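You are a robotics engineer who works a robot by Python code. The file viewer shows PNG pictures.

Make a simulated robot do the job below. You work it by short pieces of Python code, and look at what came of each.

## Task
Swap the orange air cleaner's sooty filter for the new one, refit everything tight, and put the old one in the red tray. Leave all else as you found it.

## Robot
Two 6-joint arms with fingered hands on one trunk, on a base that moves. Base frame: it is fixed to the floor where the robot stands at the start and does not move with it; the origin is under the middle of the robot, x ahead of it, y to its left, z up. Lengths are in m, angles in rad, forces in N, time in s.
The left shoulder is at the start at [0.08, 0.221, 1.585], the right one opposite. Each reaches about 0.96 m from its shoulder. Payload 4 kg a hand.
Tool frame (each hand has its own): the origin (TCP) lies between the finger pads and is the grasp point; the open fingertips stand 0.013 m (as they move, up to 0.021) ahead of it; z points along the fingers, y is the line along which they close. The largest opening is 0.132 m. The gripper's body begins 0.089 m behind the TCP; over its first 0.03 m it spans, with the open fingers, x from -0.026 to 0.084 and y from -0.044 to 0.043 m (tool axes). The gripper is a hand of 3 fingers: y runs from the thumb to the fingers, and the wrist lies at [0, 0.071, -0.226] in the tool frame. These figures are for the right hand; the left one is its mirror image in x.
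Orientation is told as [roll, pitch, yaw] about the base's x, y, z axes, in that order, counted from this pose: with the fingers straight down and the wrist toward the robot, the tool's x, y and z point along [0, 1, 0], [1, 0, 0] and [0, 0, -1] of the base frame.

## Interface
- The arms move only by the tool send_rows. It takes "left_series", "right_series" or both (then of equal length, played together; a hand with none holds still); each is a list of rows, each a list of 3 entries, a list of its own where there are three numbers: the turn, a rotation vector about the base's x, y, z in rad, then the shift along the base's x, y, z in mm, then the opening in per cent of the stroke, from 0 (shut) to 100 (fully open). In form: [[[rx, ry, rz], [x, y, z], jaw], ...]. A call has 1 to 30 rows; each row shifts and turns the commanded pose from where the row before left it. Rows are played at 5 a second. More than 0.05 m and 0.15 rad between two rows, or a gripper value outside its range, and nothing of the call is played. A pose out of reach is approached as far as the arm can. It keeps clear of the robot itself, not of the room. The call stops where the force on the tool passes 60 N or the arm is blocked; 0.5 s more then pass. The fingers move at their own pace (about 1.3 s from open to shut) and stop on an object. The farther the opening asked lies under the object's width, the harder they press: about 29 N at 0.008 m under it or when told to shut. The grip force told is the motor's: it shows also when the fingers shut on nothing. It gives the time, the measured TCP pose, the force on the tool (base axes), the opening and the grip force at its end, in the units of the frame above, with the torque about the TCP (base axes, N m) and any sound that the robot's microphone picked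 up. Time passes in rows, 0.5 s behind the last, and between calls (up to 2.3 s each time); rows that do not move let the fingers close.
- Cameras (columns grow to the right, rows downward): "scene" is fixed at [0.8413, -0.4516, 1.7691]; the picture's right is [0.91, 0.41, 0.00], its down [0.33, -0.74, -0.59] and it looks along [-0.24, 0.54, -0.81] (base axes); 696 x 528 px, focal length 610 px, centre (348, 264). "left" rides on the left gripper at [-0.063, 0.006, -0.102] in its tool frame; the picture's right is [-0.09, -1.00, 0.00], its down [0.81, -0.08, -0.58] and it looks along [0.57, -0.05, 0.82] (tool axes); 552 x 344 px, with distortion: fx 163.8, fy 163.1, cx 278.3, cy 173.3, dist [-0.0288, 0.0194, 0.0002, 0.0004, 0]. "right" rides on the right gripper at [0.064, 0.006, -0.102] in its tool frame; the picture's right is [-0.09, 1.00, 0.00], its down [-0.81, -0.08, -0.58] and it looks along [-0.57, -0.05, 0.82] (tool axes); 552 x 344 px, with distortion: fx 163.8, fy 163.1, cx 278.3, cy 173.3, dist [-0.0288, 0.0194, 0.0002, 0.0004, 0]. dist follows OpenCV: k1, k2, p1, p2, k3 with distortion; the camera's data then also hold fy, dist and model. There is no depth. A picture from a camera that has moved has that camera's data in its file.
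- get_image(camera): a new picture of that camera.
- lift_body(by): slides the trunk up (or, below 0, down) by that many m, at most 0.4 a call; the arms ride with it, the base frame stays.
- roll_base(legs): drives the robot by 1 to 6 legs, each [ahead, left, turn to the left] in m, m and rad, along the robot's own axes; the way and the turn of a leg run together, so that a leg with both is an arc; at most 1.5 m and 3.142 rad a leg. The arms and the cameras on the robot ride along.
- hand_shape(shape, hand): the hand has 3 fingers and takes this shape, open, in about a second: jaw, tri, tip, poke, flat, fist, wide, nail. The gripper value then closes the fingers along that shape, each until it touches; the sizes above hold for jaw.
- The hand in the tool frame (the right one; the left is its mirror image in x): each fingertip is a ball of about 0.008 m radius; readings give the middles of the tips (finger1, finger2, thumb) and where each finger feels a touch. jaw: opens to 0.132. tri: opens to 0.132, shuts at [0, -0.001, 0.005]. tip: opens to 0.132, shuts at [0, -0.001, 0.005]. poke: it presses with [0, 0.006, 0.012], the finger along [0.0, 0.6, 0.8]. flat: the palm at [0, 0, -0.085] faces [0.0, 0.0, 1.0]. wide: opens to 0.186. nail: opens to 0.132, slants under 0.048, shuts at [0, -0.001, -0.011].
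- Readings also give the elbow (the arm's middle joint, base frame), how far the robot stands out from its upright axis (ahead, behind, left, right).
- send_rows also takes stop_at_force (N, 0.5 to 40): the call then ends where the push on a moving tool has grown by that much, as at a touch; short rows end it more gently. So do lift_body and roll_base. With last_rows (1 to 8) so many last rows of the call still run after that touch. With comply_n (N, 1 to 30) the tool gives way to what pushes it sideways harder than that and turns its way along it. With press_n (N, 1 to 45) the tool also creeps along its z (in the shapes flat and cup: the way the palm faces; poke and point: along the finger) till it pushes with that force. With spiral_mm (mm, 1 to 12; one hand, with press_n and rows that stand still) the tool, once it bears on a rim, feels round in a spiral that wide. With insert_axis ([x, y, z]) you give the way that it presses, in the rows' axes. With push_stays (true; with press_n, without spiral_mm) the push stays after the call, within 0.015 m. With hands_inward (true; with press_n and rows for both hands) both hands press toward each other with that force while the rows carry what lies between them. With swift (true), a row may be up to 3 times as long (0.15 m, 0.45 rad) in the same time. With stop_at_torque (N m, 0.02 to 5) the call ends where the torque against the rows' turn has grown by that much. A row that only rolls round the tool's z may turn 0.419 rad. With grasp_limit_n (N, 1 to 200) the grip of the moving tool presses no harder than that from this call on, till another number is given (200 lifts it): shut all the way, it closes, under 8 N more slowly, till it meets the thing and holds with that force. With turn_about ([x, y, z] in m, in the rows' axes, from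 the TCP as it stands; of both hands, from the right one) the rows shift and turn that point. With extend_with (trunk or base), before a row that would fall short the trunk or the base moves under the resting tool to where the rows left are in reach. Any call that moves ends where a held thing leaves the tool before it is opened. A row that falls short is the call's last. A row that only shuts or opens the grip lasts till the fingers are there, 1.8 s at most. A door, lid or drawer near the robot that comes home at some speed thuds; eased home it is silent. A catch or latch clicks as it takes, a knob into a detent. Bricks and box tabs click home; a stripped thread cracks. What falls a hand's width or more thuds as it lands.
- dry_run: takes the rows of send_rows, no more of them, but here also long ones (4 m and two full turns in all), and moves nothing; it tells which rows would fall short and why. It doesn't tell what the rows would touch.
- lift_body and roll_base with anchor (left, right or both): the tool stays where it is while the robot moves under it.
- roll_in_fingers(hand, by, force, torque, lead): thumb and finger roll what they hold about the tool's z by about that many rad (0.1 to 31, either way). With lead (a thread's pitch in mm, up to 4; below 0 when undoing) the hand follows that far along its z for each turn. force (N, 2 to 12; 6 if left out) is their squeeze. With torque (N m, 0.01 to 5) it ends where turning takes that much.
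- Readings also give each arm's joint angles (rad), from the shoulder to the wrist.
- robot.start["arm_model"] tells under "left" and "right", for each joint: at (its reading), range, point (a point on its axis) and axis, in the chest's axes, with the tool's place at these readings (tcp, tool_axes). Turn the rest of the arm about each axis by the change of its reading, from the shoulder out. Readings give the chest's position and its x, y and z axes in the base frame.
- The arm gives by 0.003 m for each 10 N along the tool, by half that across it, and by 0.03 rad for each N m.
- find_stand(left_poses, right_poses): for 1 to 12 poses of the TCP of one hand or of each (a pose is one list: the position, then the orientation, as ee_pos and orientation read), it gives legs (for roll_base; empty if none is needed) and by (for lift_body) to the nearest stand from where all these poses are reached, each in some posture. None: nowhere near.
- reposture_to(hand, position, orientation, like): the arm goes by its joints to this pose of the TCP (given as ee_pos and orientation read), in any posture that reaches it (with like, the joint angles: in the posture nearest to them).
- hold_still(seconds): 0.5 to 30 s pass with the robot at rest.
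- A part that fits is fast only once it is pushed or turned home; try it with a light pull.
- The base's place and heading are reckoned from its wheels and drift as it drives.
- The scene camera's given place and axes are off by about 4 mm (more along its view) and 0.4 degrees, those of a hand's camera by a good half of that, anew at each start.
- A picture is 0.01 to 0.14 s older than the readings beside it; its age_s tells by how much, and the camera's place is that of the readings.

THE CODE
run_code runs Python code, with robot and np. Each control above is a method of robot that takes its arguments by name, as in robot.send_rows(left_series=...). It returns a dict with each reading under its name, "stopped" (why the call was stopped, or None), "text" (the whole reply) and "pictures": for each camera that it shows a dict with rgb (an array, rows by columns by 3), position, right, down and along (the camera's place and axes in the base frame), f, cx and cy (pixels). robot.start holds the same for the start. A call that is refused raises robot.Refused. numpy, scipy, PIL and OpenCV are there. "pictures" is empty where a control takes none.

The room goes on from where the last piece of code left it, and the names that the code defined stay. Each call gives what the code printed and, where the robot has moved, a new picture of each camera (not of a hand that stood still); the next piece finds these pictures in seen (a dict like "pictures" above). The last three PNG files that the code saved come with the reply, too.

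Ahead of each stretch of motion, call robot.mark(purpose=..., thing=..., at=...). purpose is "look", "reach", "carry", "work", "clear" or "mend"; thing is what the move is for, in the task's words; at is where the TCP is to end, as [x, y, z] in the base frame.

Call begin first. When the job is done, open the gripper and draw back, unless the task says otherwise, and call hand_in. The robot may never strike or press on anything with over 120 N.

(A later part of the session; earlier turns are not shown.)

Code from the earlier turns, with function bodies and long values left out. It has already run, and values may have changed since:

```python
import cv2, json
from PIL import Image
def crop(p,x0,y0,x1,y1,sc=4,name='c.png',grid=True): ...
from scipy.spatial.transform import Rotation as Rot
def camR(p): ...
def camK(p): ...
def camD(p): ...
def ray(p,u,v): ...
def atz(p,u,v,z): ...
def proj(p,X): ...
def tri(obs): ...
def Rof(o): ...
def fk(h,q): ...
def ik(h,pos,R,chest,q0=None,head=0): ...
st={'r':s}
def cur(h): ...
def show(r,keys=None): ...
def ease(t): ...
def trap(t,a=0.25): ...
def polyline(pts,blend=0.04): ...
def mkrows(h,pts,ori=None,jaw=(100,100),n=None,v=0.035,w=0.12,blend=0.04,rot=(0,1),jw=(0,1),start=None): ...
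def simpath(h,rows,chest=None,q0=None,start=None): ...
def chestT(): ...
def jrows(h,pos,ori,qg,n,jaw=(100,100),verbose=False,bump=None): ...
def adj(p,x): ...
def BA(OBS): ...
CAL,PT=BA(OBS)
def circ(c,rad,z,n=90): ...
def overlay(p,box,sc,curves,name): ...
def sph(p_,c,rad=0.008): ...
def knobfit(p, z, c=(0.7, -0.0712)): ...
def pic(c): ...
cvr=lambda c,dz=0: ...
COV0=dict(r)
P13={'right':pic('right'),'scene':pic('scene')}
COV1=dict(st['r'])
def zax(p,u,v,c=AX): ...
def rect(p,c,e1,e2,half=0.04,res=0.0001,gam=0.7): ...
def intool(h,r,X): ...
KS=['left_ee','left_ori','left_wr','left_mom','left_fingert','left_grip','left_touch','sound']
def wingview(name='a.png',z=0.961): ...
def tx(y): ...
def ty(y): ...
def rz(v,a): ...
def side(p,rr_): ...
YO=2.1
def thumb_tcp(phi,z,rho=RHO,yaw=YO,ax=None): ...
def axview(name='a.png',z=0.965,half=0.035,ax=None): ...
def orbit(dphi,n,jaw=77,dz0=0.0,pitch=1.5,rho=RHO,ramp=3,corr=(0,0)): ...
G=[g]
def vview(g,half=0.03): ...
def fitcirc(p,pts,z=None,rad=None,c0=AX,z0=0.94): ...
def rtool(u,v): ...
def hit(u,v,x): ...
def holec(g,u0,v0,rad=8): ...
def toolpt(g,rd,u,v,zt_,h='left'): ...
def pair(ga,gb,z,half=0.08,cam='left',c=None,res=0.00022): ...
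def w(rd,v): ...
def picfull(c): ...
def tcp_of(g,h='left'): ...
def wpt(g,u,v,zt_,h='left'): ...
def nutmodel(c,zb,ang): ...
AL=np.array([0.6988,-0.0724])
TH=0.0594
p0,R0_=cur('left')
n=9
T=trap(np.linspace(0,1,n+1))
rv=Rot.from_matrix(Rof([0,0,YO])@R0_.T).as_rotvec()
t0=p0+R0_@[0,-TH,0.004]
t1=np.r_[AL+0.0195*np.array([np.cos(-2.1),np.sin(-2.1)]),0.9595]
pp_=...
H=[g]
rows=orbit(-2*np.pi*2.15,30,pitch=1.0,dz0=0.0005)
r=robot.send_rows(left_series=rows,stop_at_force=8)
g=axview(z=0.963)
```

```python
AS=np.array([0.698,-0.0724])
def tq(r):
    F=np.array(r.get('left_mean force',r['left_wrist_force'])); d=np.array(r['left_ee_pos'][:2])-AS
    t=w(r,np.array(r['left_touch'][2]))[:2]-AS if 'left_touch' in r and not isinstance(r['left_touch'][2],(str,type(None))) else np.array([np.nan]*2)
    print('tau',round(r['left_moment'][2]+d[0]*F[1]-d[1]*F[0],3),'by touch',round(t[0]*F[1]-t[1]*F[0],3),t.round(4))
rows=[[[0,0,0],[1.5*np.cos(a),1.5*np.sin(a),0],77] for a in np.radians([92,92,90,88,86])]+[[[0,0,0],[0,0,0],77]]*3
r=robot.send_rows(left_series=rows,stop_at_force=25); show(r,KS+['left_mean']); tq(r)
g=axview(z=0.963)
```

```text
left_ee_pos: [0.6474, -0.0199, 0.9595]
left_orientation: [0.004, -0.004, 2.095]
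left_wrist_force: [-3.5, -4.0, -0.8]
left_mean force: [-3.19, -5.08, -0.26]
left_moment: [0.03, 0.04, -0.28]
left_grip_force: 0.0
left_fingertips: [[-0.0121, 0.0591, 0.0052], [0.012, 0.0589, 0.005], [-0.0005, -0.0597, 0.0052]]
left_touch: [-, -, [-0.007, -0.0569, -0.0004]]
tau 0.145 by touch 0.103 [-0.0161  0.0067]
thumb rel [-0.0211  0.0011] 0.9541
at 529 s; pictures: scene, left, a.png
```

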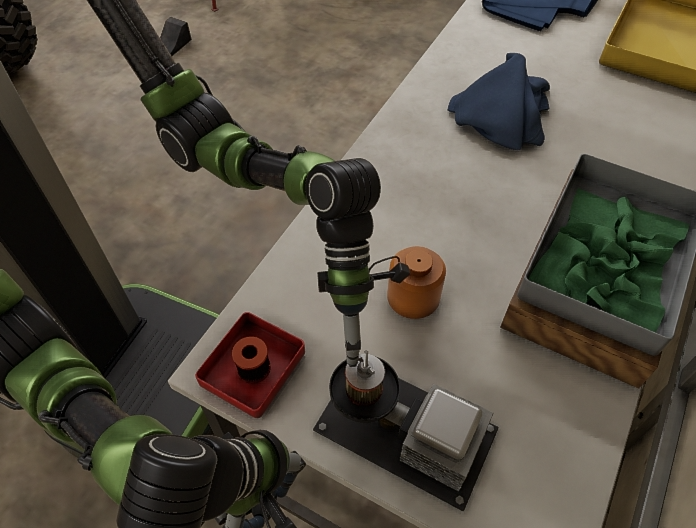

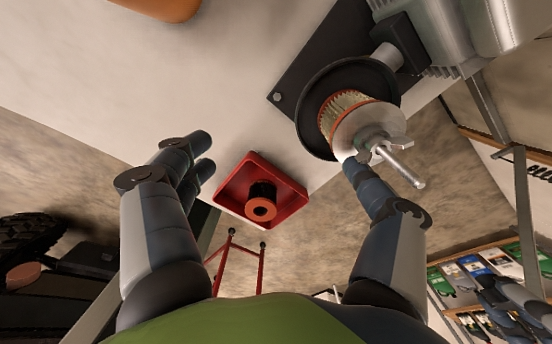

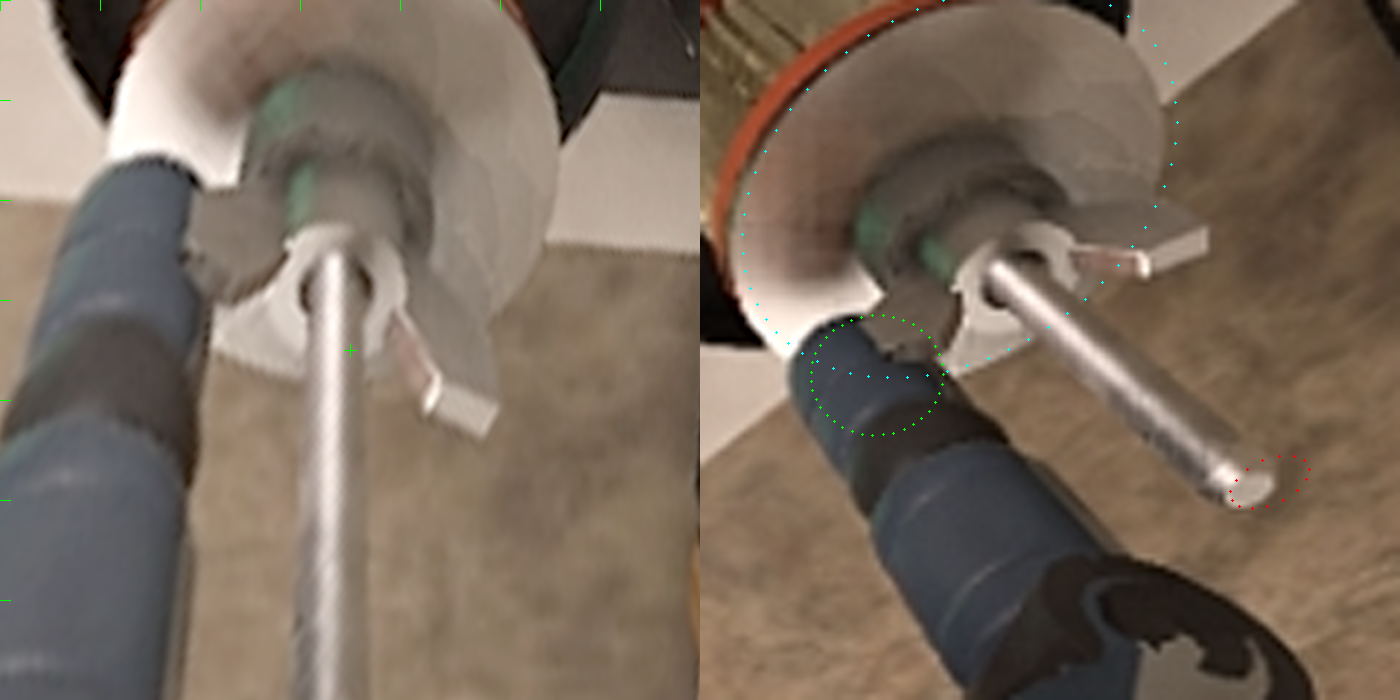

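```python
g=axview('a.png',z=0.963)
gr=pic('right'); gs=pic('scene')
a=cv2.resize(gr['rgb'][200:310,10:130],None,fx=6,fy=6,interpolation=cv2.INTER_CUBIC)
b=cv2.resize(gs['rgb'][310:420,305:425],None,fx=6,fy=6,interpolation=cv2.INTER_CUBIC)
Image.fromarray(np.hstack([a,b])).save('b.png')
Image.fromarray(gs['rgb']).save('c.png')
print(st['r']['text'])
```

```text
thumb rel [-0.0211  0.0011] 0.9541
time_s: 529.3
left_ee_pos: [0.6474, -0.0199, 0.9595]
left_orientation: [0.004, -0.004, 2.095]
left_wrist_force: [-3.5, -4.0, -0.8]
left_mean force: [-3.19, -5.08, -0.26]
left_moment: [0.03, 0.04, -0.28]
left_finger_gap: 0.1019
left_grip_force: 0.0
left_shape: jaw
left_fingertips: [[-0.0121, 0.0591, 0.0052], [0.012, 0.0589, 0.005], [-0.0005, -0.0597, 0.0052]]
left_touch: [-, -, [-0.007, -0.0569, -0.0004]]
left_joint angles: [-0.323, 0.562, 0.0, 1.426, 0.445, -1.443, 2.484]
left_elbow: [0.2999, 0.1472, 1.0824]
right_ee_pos: [0.6659, -0.3118, 0.9946]
right_orientation: [0.013, 0.006, -1.996]
right_wrist_force: [-0.2, -0.2, 0.0]
right_mean force: [-0.01, 0.0, -0.22]
right_moment: [-0.03, -0.01, -0.01]
right_finger_gap: 0.0288
right_grip_force: 10.0
right_shape: tip
right_fingertips: [[0.0121, 0.0193, 0.0051], [-0.0119, 0.0199, 0.0053], [-0.0003, -0.0248, 0.0039]]
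right_touch: [[0.0079, 0.0142, 0.0052], [-0.0081, 0.0138, 0.0051], [-0.0013, -0.0179, 0.0037]]
right_joint angles: [0.271, 0.623, 0.0, 1.428, 0.717, -1.827, 1.99]
right_elbow: [0.3203, -0.2875, 1.0957]
left joints allow a turn about the tool's z of: [1.222, -0.524]
trunk travel left (down, up): [-0.633, 0.207]
robot x, y, heading: [-0.0002, 0.0012, 0.0]
stands out: [0.746, 0.29, 0.309, 0.433]
chest position: [0.0046, -0.003, 1.3804]
chest axes: [[1.0, 0.0001, -0.0029], [-0.0001, 1.0, 0.0015], [0.0029, -0.0015, 1.0]]
at 529 s; pictures: a.png, b.png, c.png
```

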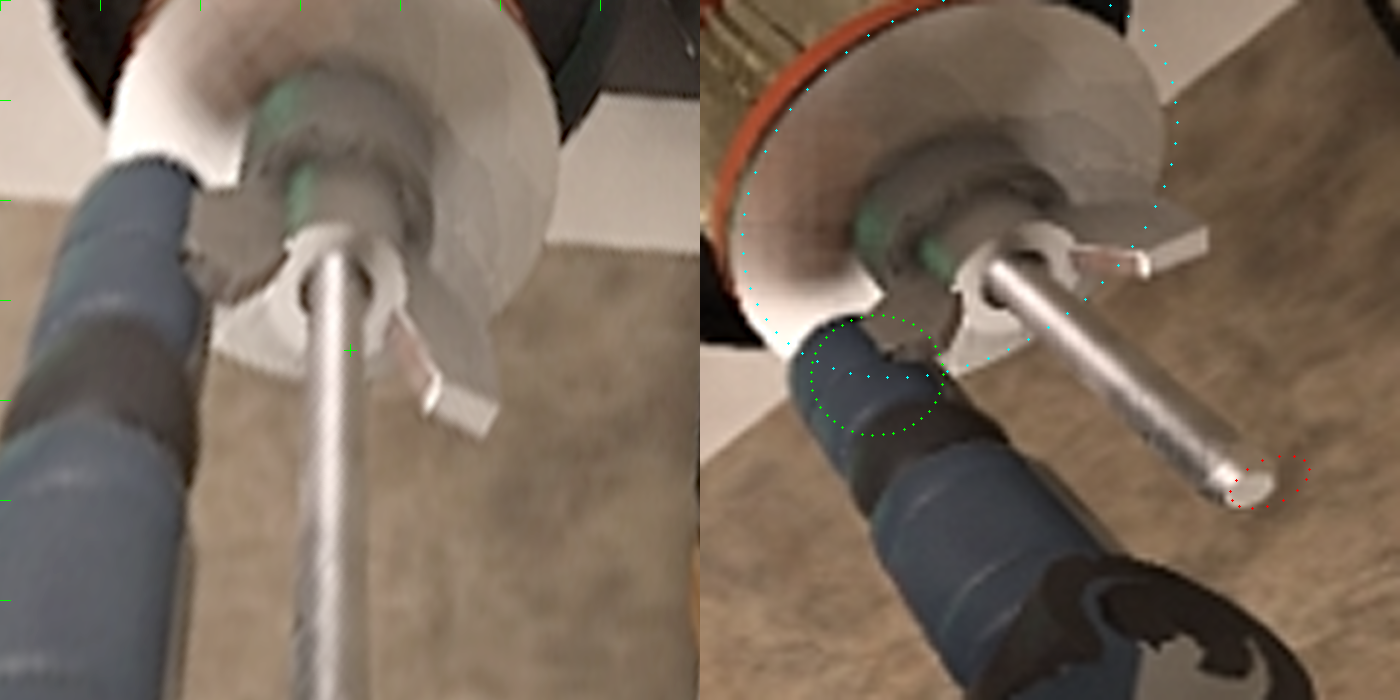

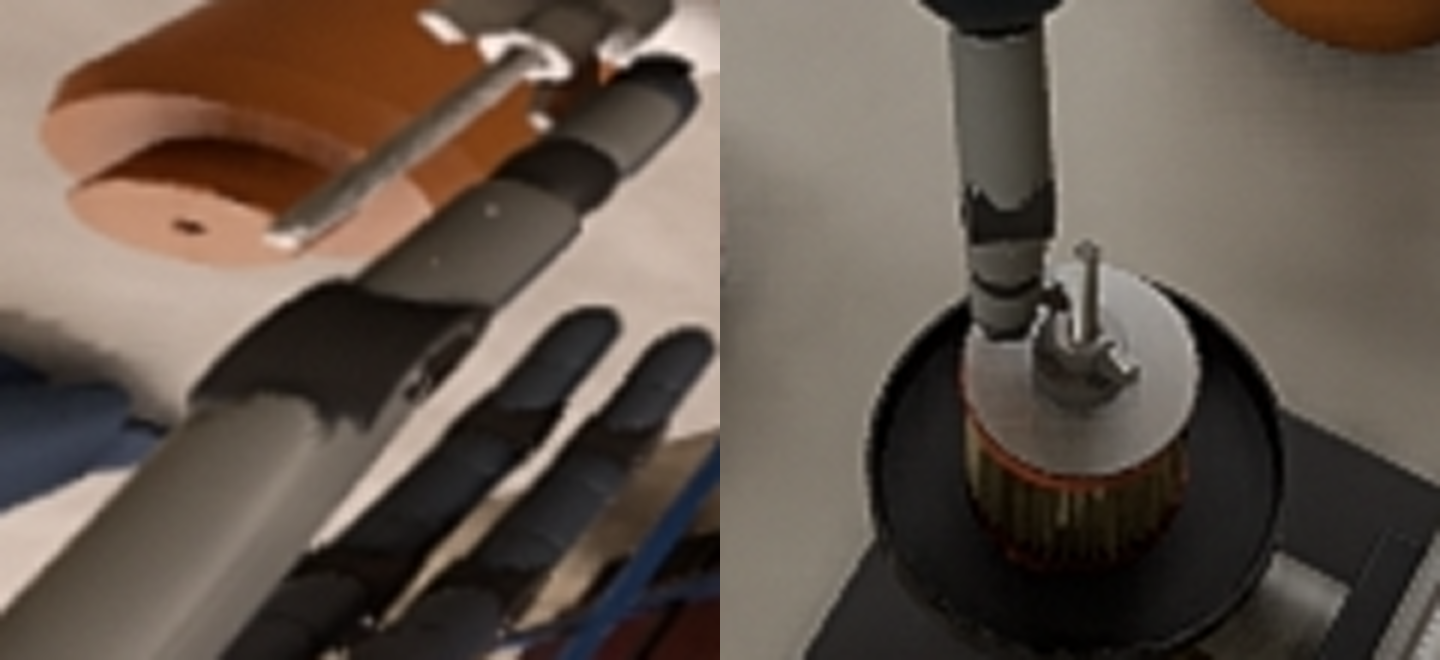

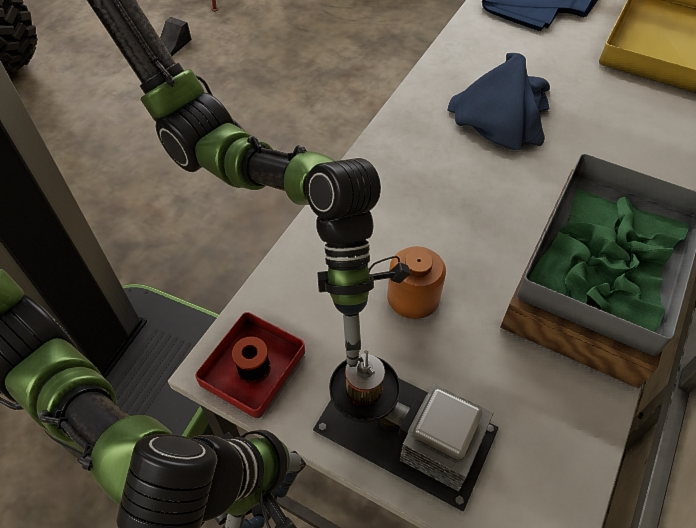

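```python
robot.mark(purpose='work',thing='wing nut of the air cleaner',at=[0.653,-0.013,0.9595])
D=np.array([[1.6,0.6,0],[1.2,1.2,0],[0.8,1.5,0],[0.8,1.5,0],[0.9,1.3,0],[0,0,0],[0,0,0],[0,0,0]])
r=robot.send_rows(left_series=[[[0,0,0],d.tolist(),77] for d in D],stop_at_force=24)
show(r,['time','left_ee','left_ori','left_mean','left_wrist','left_moment','left_touch','left_fingertips','sound','heard']); tq(r)
g=axview('a.png',z=0.963)
```

```text
time_s: 531.3
left_ee_pos: [0.6502, -0.0158, 0.9596]
left_orientation: [0.009, -0.006, 2.072]
left_wrist_force: [-11.5, -9.1, 0.6]
left_mean force: [-11.38, -8.47, -0.44]
left_moment: [0.01, 0.03, -0.91]
left_fingertips: [[-0.0121, 0.0591, 0.0052], [0.012, 0.0589, 0.005], [0.0, -0.0597, 0.004]]
left_touch: [-, -, [-0.0059, -0.0599, 0.0011]]
tau 0.139 by touch 0.196 [-0.0139  0.0069]
thumb rel [-0.02    0.0042] 0.9552
at 531 s; pictures: scene, left, a.png
```

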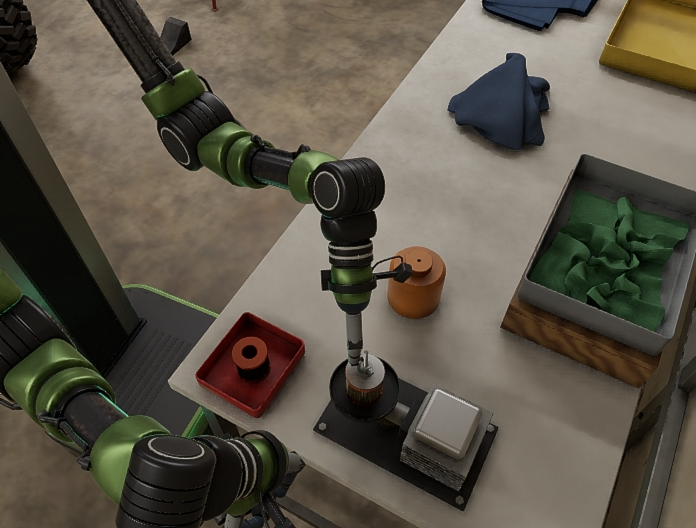

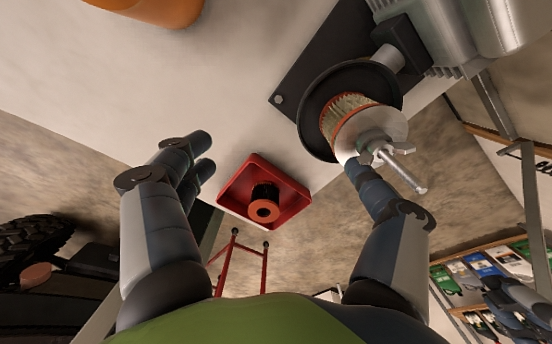

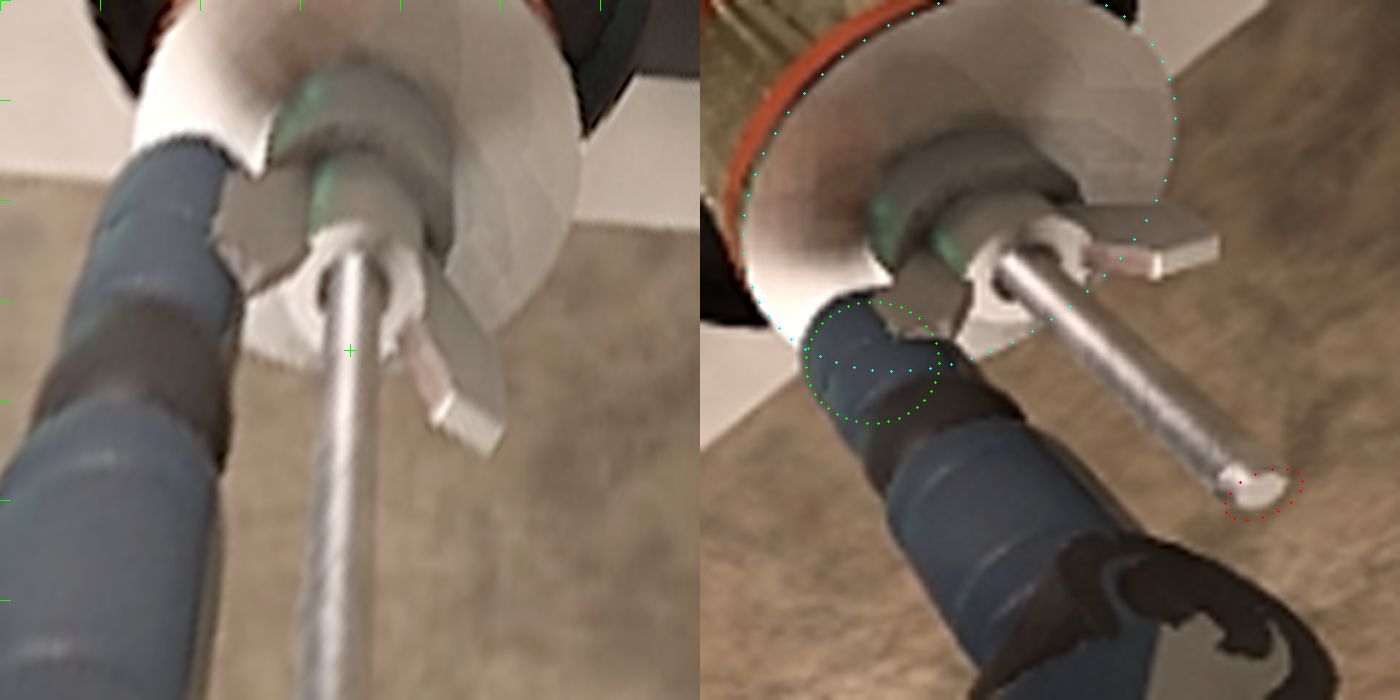

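```python
D=np.array([[0.9,1.1,0]]*4+[[0,0,0]]*3)
r=robot.send_rows(left_series=[[[0,0,0],d.tolist(),77] for d in D],stop_at_force=18)
show(r,['time','left_ee','left_ori','left_mean','left_wrist','left_moment','left_touch','left_fingertips','sound','heard']); tq(r)
g=axview('a.png',z=0.963)
```

```text
time_s: 532.9
left_ee_pos: [0.6526, -0.0142, 0.959]
left_orientation: [0.013, -0.003, 2.053]
left_wrist_force: [-17.9, -14.3, 0.9]
left_mean force: [-17.71, -13.17, 0.61]
left_moment: [-0.02, 0.05, -1.44]
left_fingertips: [[-0.0121, 0.0591, 0.0052], [0.012, 0.0589, 0.005], [0.0004, -0.0613, 0.0038]]
left_touch: [-, -, [-0.0051, -0.0619, 0.0012]]
tau 0.189 by touch 0.262 [-0.0122  0.0057]
thumb rel [-0.0182  0.0037] 0.955
at 533 s; pictures: scene, a.png
```

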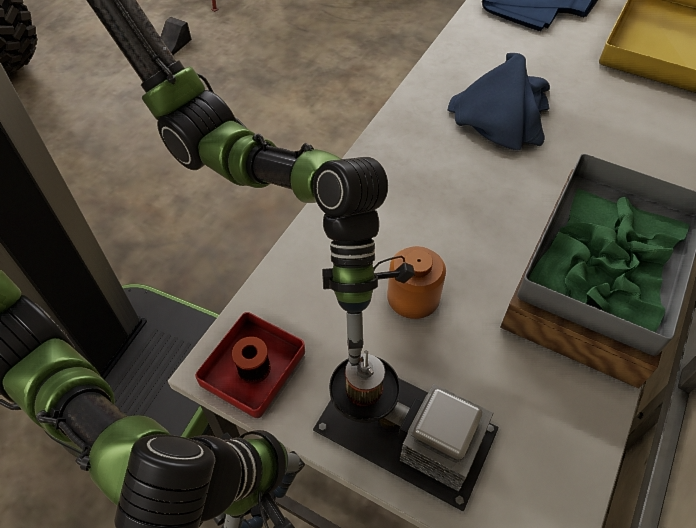

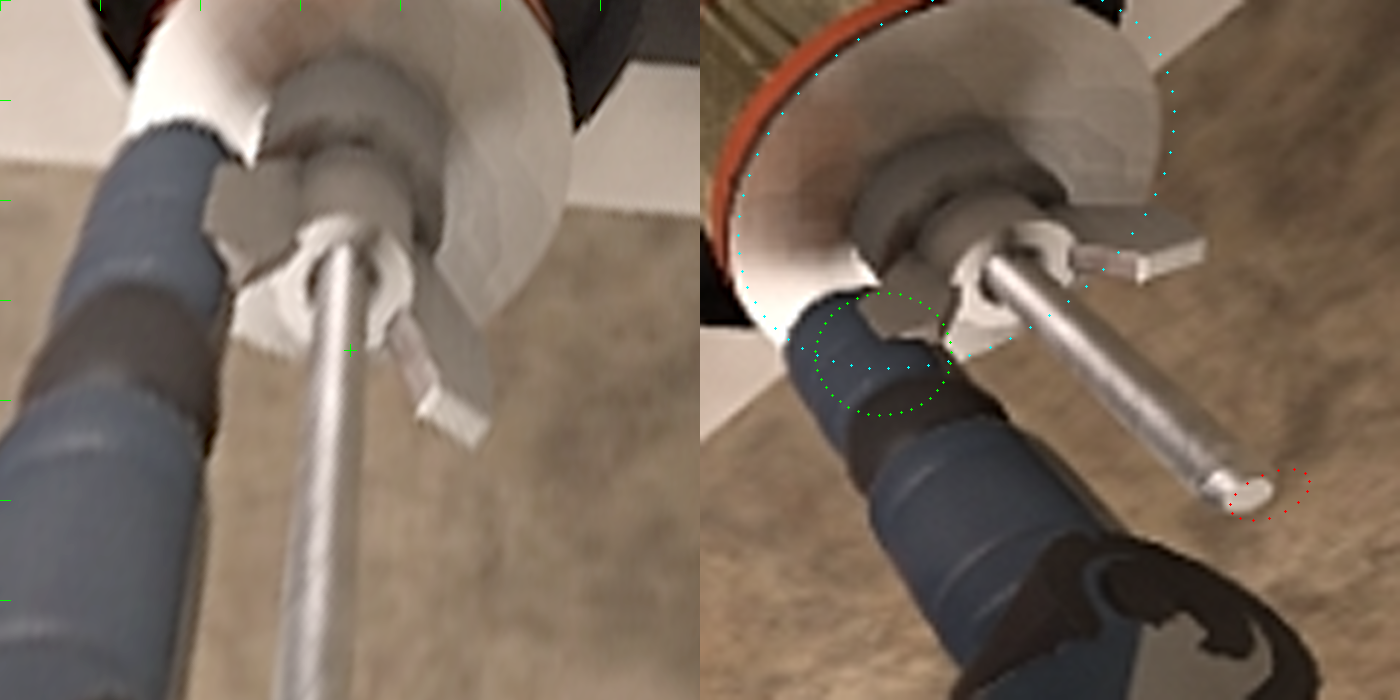

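```python
D=np.array([[0.5,1.4,0]]*4+[[0,0,0]]*3)
r=robot.send_rows(left_series=[[[0,0,0],d.tolist(),77] for d in D],stop_at_force=16)
show(r,['time','left_ee','left_ori','left_mean','left_wrist','left_moment','left_touch','left_fingertips','sound','heard']); tq(r)
g=axview('a.png',z=0.963)
gr=pic('right'); gs=pic('scene')
a=cv2.resize(gr['rgb'][170:280,10:130],None,fx=6,fy=6,interpolation=cv2.INTER_CUBIC)
b=cv2.resize(gs['rgb'][310:420,305:425],None,fx=6,fy=6,interpolation=cv2.INTER_CUBIC)
Image.fromarray(np.hstack([a,b])).save('b.png')
```

```text
time_s: 534.9
left_ee_pos: [0.653, -0.0103, 0.9588]
left_orientation: [0.014, -0.004, 2.04]
left_wrist_force: [-21.1, -18.9, 0.1]
left_mean force: [-20.94, -18.74, -0.2]
left_moment: [-0.02, 0.04, -1.76]
left_fingertips: [[-0.0121, 0.0591, 0.0052], [0.012, 0.0589, 0.005], [0.0004, -0.0613, 0.0038]]
left_touch: [-, -, [-0.0053, -0.063, 0.0011]]
tau 0.384 by touch 0.395 [-0.0118  0.0083]
thumb rel [-0.0185  0.0072] 0.9548
at 535 s; pictures: scene, left, a.png, b.png
```

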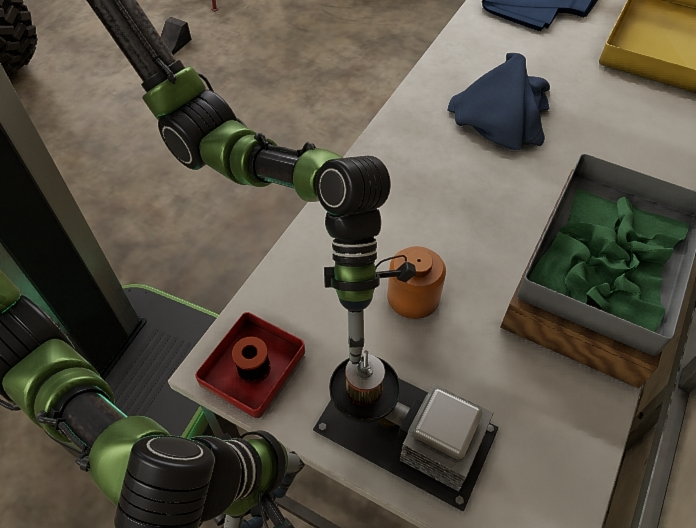

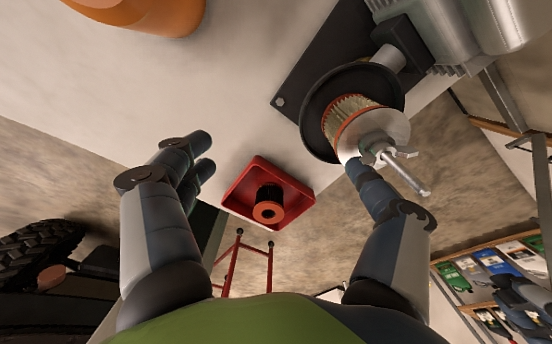

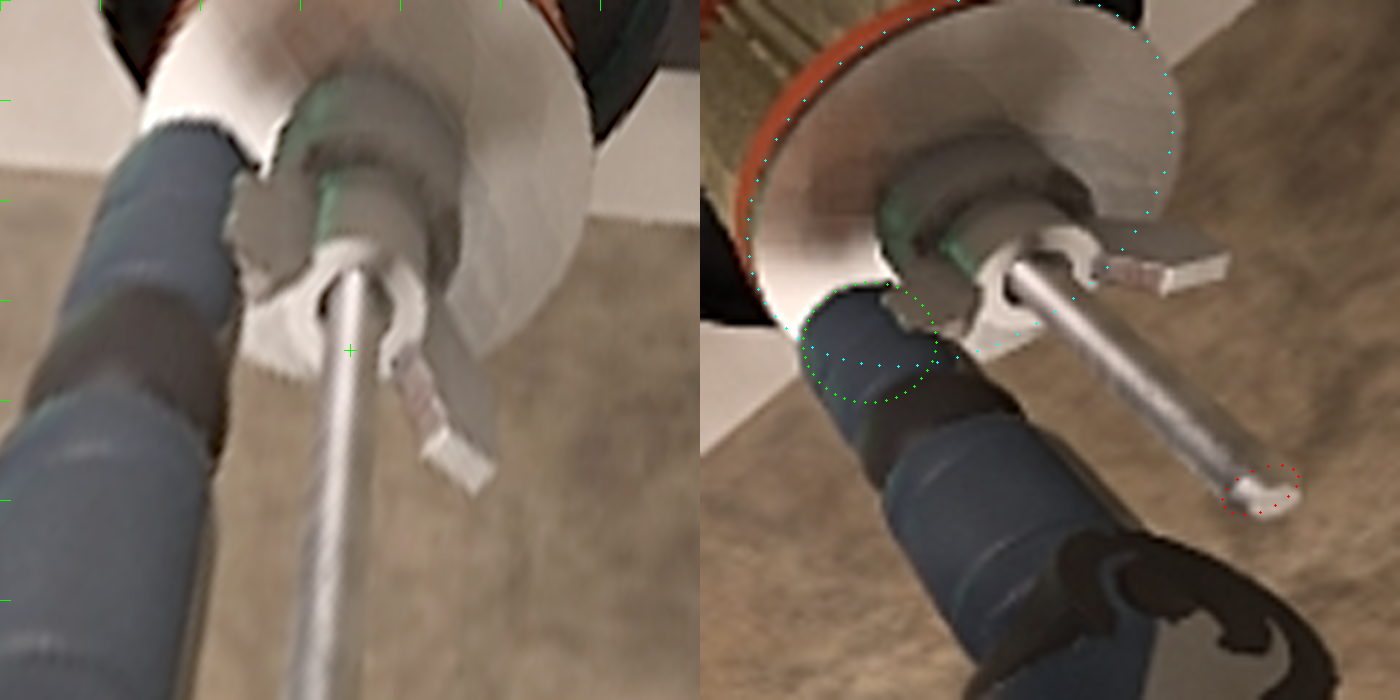

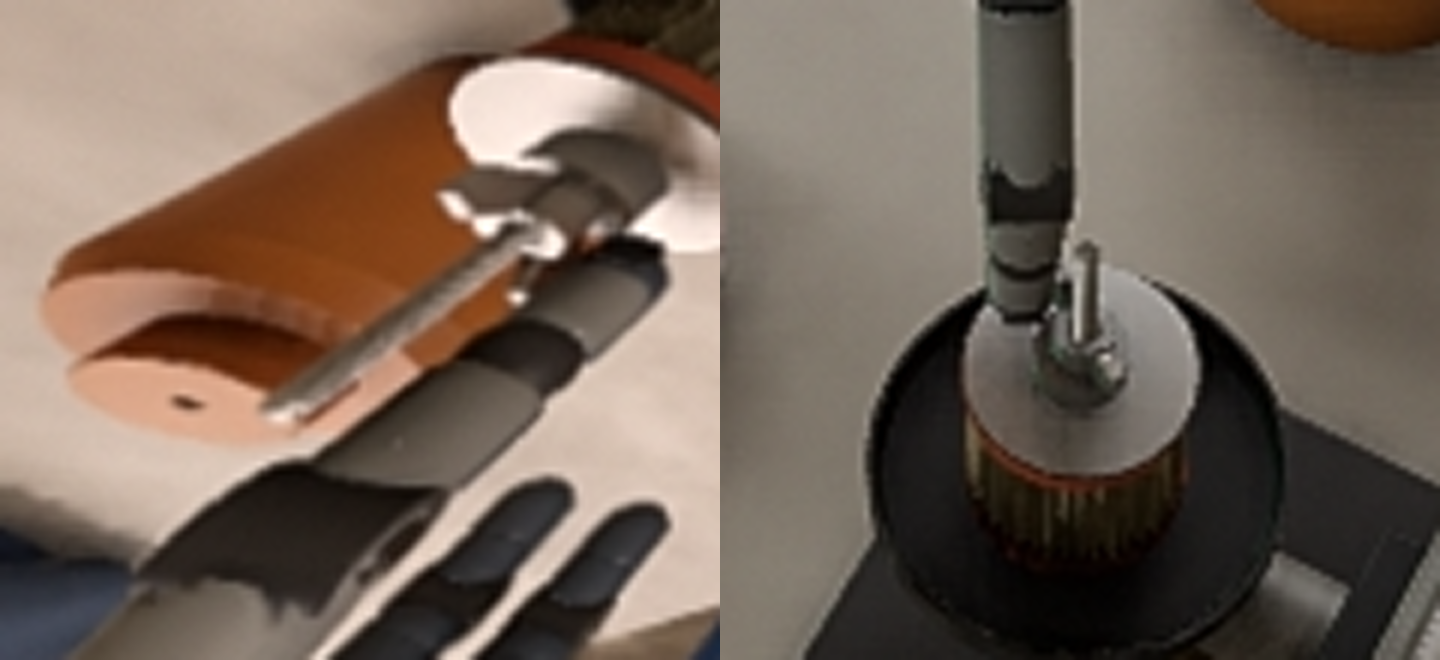

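```python
D=np.array([[0.95,0.9,0]]*4+[[0,0,0]]*3)
r=robot.send_rows(left_series=[[[0,0,0],d.tolist(),77] for d in D],stop_at_force=10)
show(r,['time','left_ee','left_ori','left_mean','left_wrist','left_moment','left_touch','left_fingertips','sound','heard']); tq(r)
print(r['text'][-300:])
g=axview('a.png',z=0.963)
```

```text
time_s: 536.6
left_ee_pos: [0.653, -0.0102, 0.9583]
left_orientation: [0.019, -0.003, 2.02]
left_wrist_force: [-24.5, -25.3, -0.4]
left_mean force: [-25.94, -24.28, 0.3]
left_moment: [-0.06, 0.12, -2.28]
left_fingertips: [[-0.0121, 0.0591, 0.0052], [0.012, 0.0589, 0.005], [-0.0001, -0.0625, 0.0034]]
left_touch: [-, -, [-0.0053, -0.0653, 0.0024]]
tau 0.426 by touch 0.436 [-0.0119  0.0057]
urn about the tool's z of: [1.222, -0.524]
trunk travel left (down, up): [-0.633, 0.207]
robot x, y, heading: [-0.0003, 0.0011, 0.0]
stands out: [0.745, 0.29, 0.304, 0.434]
chest position: [-0.0006, -0.0063, 1.3795]
chest axes: [[1.0, -0.0004, 0.0003], [0.0004, 1.0, 0.0045], [-0.0003, -0.0045, 1.0]]
thumb rel [-0.0186  0.0059] 0.9547
at 537 s; pictures: scene, a.png
```

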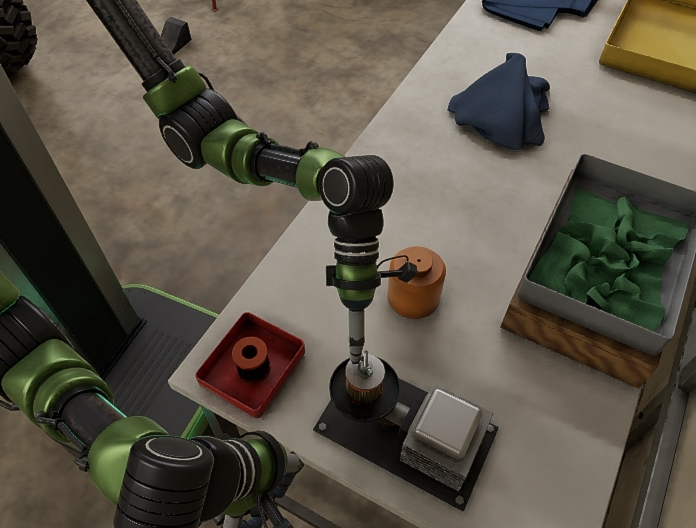

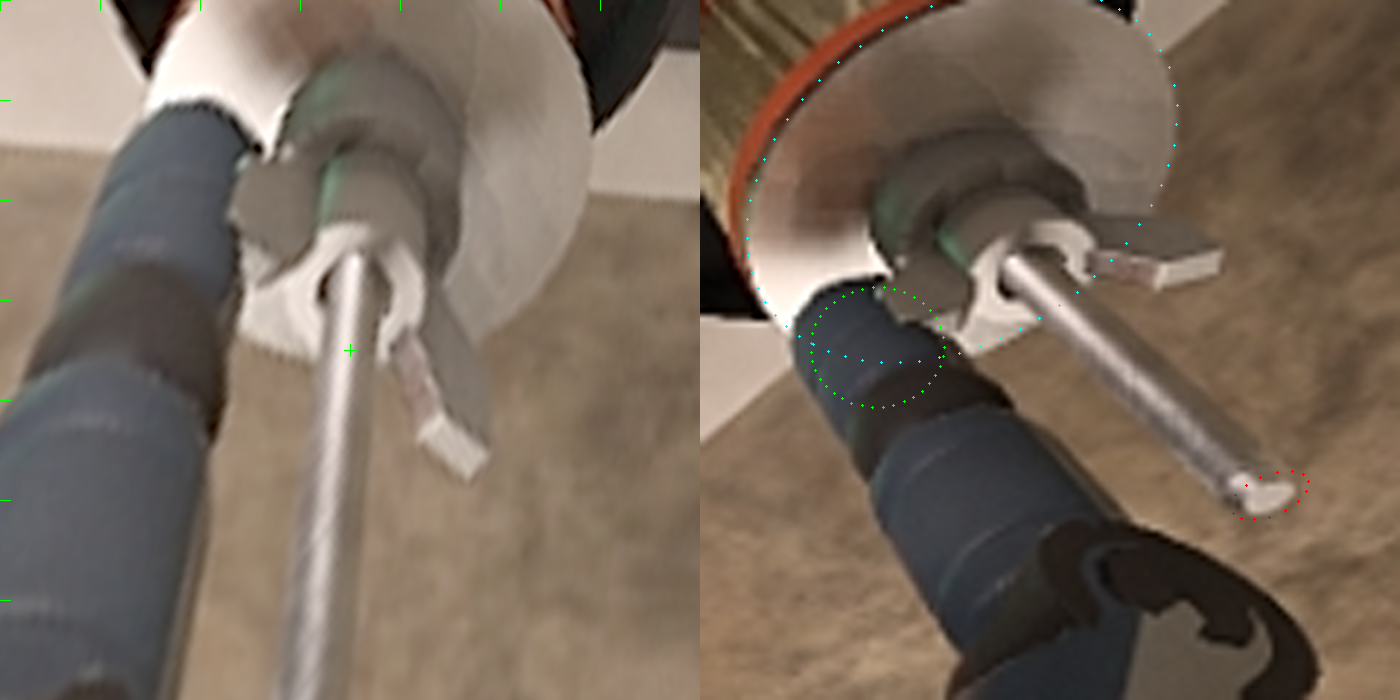

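```python
robot.mark(purpose='clear',thing='wing nut of the air cleaner',at=[0.644,-0.021,0.975])
s0=(np.array([0.665,0.001,0.9595]),Rof([0,0,2.1]))
rows=mkrows('left',[[0.645,-0.020,0.9605],[0.644,-0.021,0.985]],None,77,n=7,blend=0.006,start=s0)
r=robot.send_rows(left_series=rows)
show(r,['time','left_ee','left_ori','left_wrist','left_touch'])
if r['stopped'] is None and np.linalg.norm(r['left_wrist_force'])<3:
    robot.mark(purpose='reach',thing='orange cover of the air cleaner',at=[0.699,0.1695,0.87])
    rows=mkrows('left',[[0.646,0.0,1.0],[0.699,0.1695,0.99],[0.699,0.1695,0.945]],[0,0,1.903],(77,100),blend=0.03,jw=(0.3,0.75))
    print(len(rows))
    r=robot.send_rows(left_series=rows)
    show(r,['time','left_ee','left_ori','left_wrist','left_touch'])
```

```text
time_s: 538.6
left_ee_pos: [0.6444, -0.0207, 0.9863]
left_orientation: [0.0, 0.0, 2.105]
left_wrist_force: [1.0, 0.1, 0.1]
11
time_s: 541.7
left_ee_pos: [0.6996, 0.1706, 0.944]
left_orientation: [-0.004, -0.004, 1.904]
left_wrist_force: [-0.2, -0.3, -0.6]
at 542 s; pictures: scene, left
```

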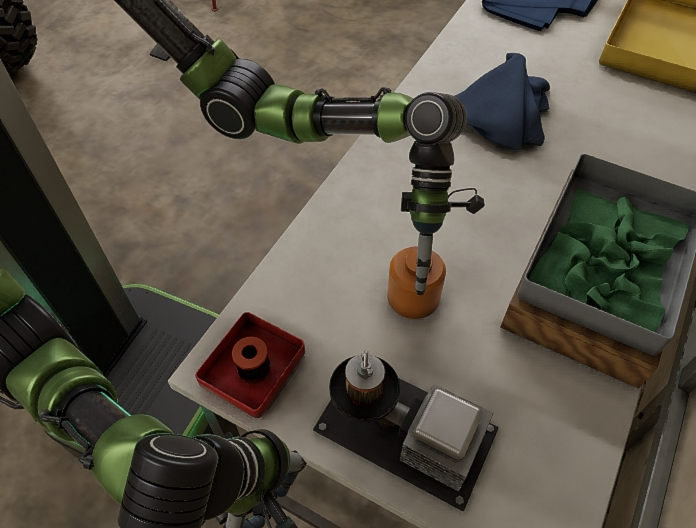

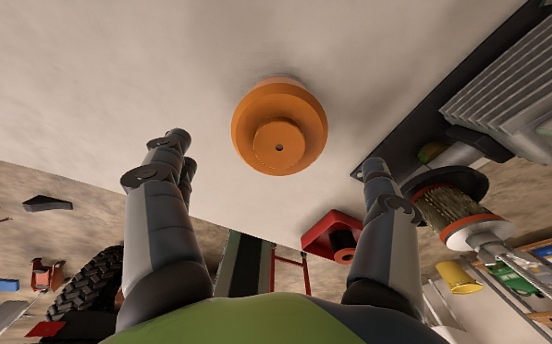

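```python
g=pic('left'); p=adj(g,CAL['left'])
hc=holec(g,279,147.5,6); print(hc, atz(p,hc[0],hc[1],0.911))
overlay(p,(215,60,345,190),6,cvr([0.699,0.1695],dz=0.911-0.985),'a.png')
gr=pic('right'); gs=pic('scene')
a=cv2.resize(gr['rgb'][150:260,30:150],None,fx=6,fy=6,interpolation=cv2.INTER_CUBIC)
b=cv2.resize(gs['rgb'][330:410,325:405],(660,660),interpolation=cv2.INTER_CUBIC)
c=cv2.resize(g['rgb'][170:280,420:540],None,fx=6,fy=6,interpolation=cv2.INTER_CUBIC)
Image.fromarray(np.hstack([a,b,c])).save('b.png')
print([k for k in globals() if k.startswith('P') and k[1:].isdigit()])
print(COV0['text']); print(COV1['text'][:600])
```

```text
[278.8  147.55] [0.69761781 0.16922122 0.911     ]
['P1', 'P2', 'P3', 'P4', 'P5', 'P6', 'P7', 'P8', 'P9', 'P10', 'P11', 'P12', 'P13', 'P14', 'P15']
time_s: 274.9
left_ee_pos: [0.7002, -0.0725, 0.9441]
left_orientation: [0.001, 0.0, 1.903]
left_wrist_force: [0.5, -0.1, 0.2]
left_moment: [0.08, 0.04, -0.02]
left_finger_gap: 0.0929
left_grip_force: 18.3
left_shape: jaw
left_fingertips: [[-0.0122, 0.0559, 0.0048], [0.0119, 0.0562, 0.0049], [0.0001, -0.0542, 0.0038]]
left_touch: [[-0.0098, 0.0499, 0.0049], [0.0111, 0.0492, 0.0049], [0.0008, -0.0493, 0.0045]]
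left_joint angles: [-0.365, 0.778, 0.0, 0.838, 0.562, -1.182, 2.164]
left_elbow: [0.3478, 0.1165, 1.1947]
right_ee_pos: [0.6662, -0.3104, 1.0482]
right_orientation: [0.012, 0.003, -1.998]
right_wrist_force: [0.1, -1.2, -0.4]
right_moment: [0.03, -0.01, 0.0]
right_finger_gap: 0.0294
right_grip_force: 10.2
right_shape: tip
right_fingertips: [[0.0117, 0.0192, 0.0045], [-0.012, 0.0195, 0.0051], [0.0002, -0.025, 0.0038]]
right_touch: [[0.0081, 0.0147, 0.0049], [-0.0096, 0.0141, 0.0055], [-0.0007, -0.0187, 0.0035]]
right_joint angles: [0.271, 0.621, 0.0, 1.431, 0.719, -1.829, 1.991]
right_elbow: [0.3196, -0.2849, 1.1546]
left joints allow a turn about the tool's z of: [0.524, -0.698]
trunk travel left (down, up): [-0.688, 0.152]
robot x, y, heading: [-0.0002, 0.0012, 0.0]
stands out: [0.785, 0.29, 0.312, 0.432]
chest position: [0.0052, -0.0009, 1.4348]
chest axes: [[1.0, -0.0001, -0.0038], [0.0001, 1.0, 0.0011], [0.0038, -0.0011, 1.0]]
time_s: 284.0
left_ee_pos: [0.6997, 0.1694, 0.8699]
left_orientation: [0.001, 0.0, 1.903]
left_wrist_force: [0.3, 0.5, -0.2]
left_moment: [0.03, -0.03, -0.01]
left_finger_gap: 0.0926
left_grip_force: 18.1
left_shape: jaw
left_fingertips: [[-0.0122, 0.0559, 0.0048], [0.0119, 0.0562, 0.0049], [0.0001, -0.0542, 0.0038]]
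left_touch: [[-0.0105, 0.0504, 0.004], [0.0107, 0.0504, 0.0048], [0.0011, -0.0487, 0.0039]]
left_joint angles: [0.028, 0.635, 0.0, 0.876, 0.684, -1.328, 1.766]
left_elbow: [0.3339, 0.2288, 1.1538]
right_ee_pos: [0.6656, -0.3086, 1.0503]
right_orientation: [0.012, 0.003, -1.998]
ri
at 542 s; pictures: a.png
```

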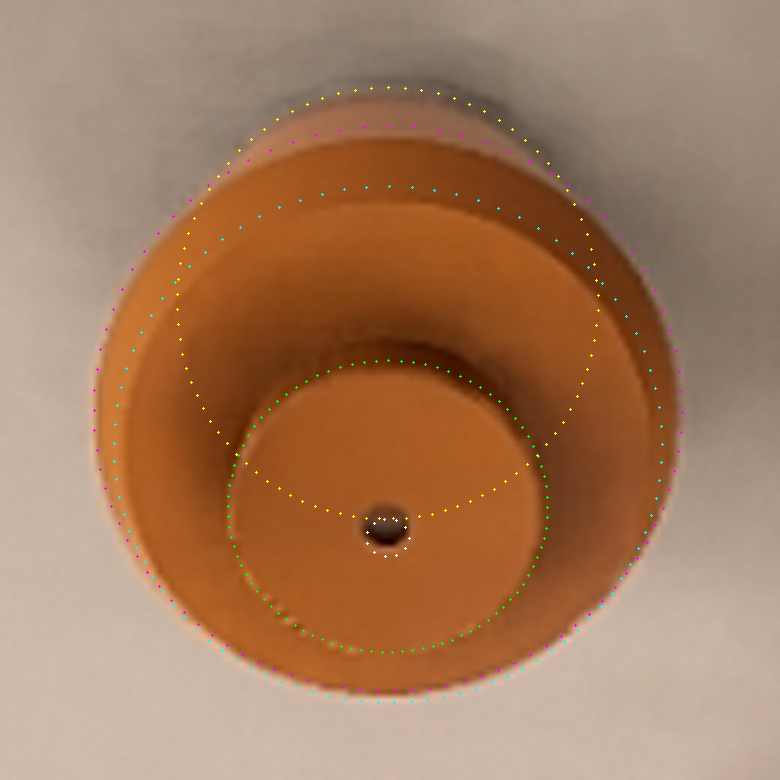

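```python
Image.fromarray(np.hstack([a,b])).save('b.png')
Image.fromarray(c).save('c.png')
for k in range(1,16):
    P=globals()['P%d'%k]
    print(k, list(P.keys()) if isinstance(P,dict) else type(P), [np.round(P[c_]['position'],3) for c_ in P if c_ in('left','right')] if isinstance(P,dict) else '')
```

```text
1 ['scene', 'right', 'left'] [array([ 0.746, -0.11 ,  1.34 ]), array([0.638, 0.371, 1.273])]
2 ['scene', 'right', 'left'] [array([ 0.745, -0.11 ,  1.19 ]), array([0.637, 0.372, 1.124])]
3 ['scene', 'right', 'left'] [array([ 0.75, -0.11,  1.14]), array([0.636, 0.372, 1.124])]
4 ['scene', 'right', 'left'] [array([ 0.748, -0.112,  1.112]), array([0.636, 0.372, 1.124])]
5 ['scene', 'right', 'left'] [array([ 0.76 , -0.093,  1.113]), array([0.636, 0.372, 1.124])]
6 ['scene', 'right', 'left'] [array([ 0.758, -0.053,  1.115]), array([0.636, 0.372, 1.124])]
7 ['right'] [array([ 0.757, -0.052,  1.115])]
8 ['right'] [array([ 0.759, -0.055,  1.123])]
9 ['scene', 'right', 'left'] [array([ 0.763, -0.071,  1.163]), array([0.636, 0.372, 1.124])]
10 ['scene', 'right', 'left'] [array([ 0.72 , -0.342,  1.152]), array([ 0.757, -0.044,  1.131])]
11 ['scene', 'right', 'left'] [array([ 0.72 , -0.342,  1.152]), array([ 0.757, -0.046,  1.046])]
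12 ['right'] [array([ 0.72 , -0.342,  1.152])]
13 ['right', 'scene', 'left'] [array([ 0.72 , -0.342,  1.152]), array([0.755, 0.197, 0.972])]
14 ['left', 'scene', 'right'] [array([ 0.761, -0.069,  1.121]), array([ 0.72 , -0.343,  1.152])]
15 ['left'] [array([ 0.762, -0.068,  1.067])]
at 542 s; pictures: b.png, c.png
```

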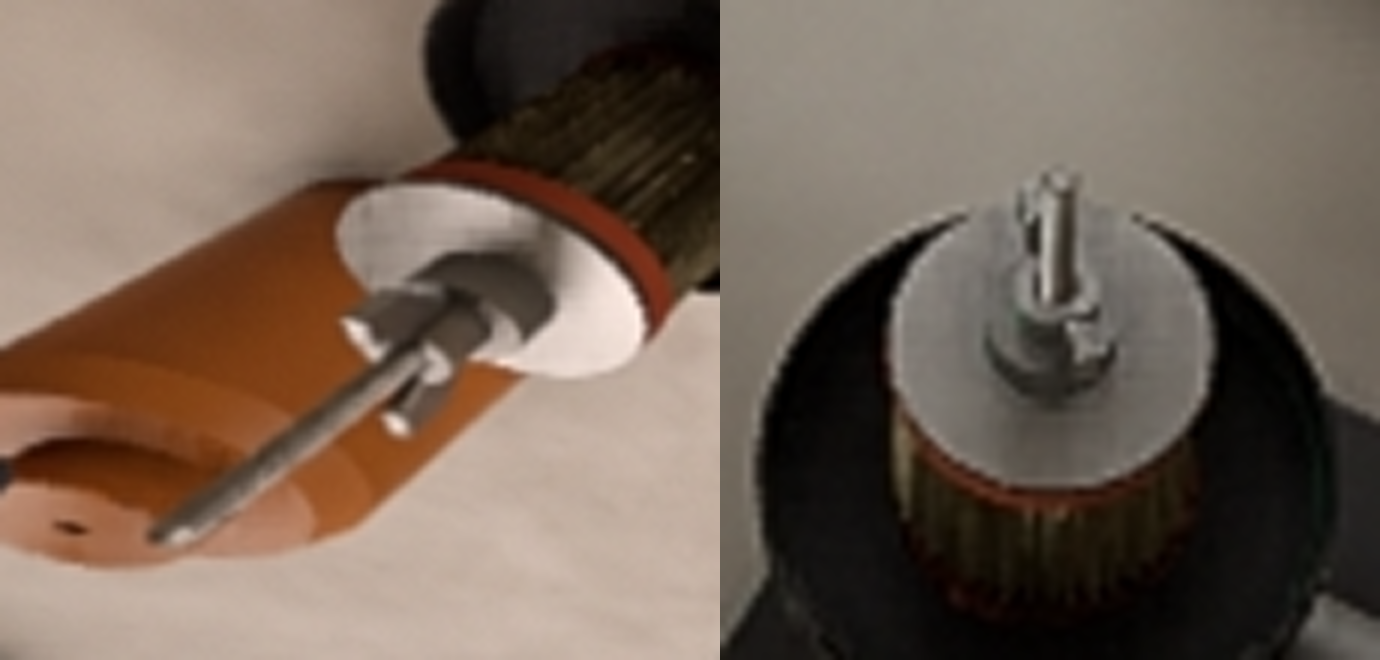

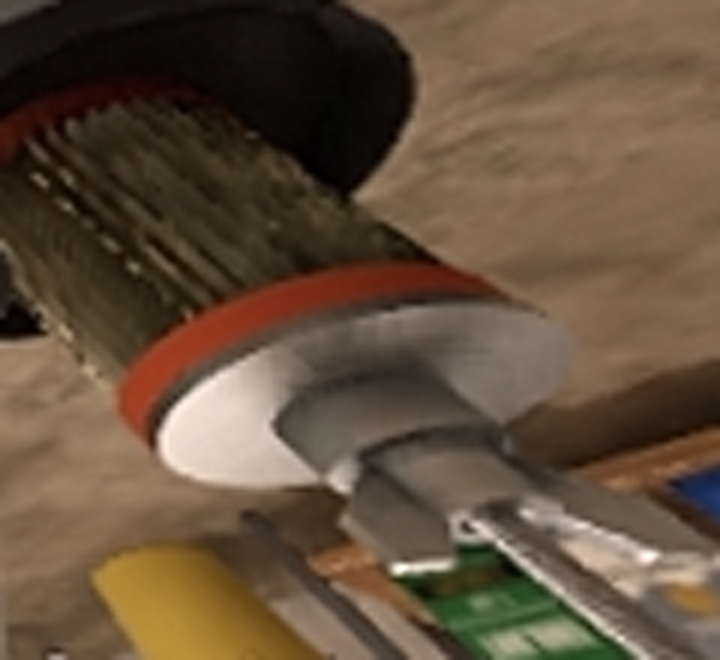

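```python
b0=cv2.resize(P13['scene']['rgb'][335:405,330:400],(700,700),interpolation=cv2.INTER_CUBIC)
b1=cv2.resize(gs['rgb'][335:405,330:400],(700,700),interpolation=cv2.INTER_CUBIC)
Image.fromarray(np.hstack([b0,b1])).save('b.png')
print(CAL)
```

```text
{'scene': array([ 0.00118928,  0.00383444, -0.00198428, -0.0026712 , -0.00158998,
       -0.0010787 ]), 'right': array([-6.83199375e-04,  1.17873686e-03,  3.68993052e-04,  7.75600960e-05,
        3.16982457e-03,  2.01095244e-03]), 'left': array([ 3.28339079e-04,  4.14515270e-05,  4.20185885e-04, -3.94125707e-04,
       -7.63262107e-04,  9.34188469e-04])}
at 542 s; pictures: b.png
```

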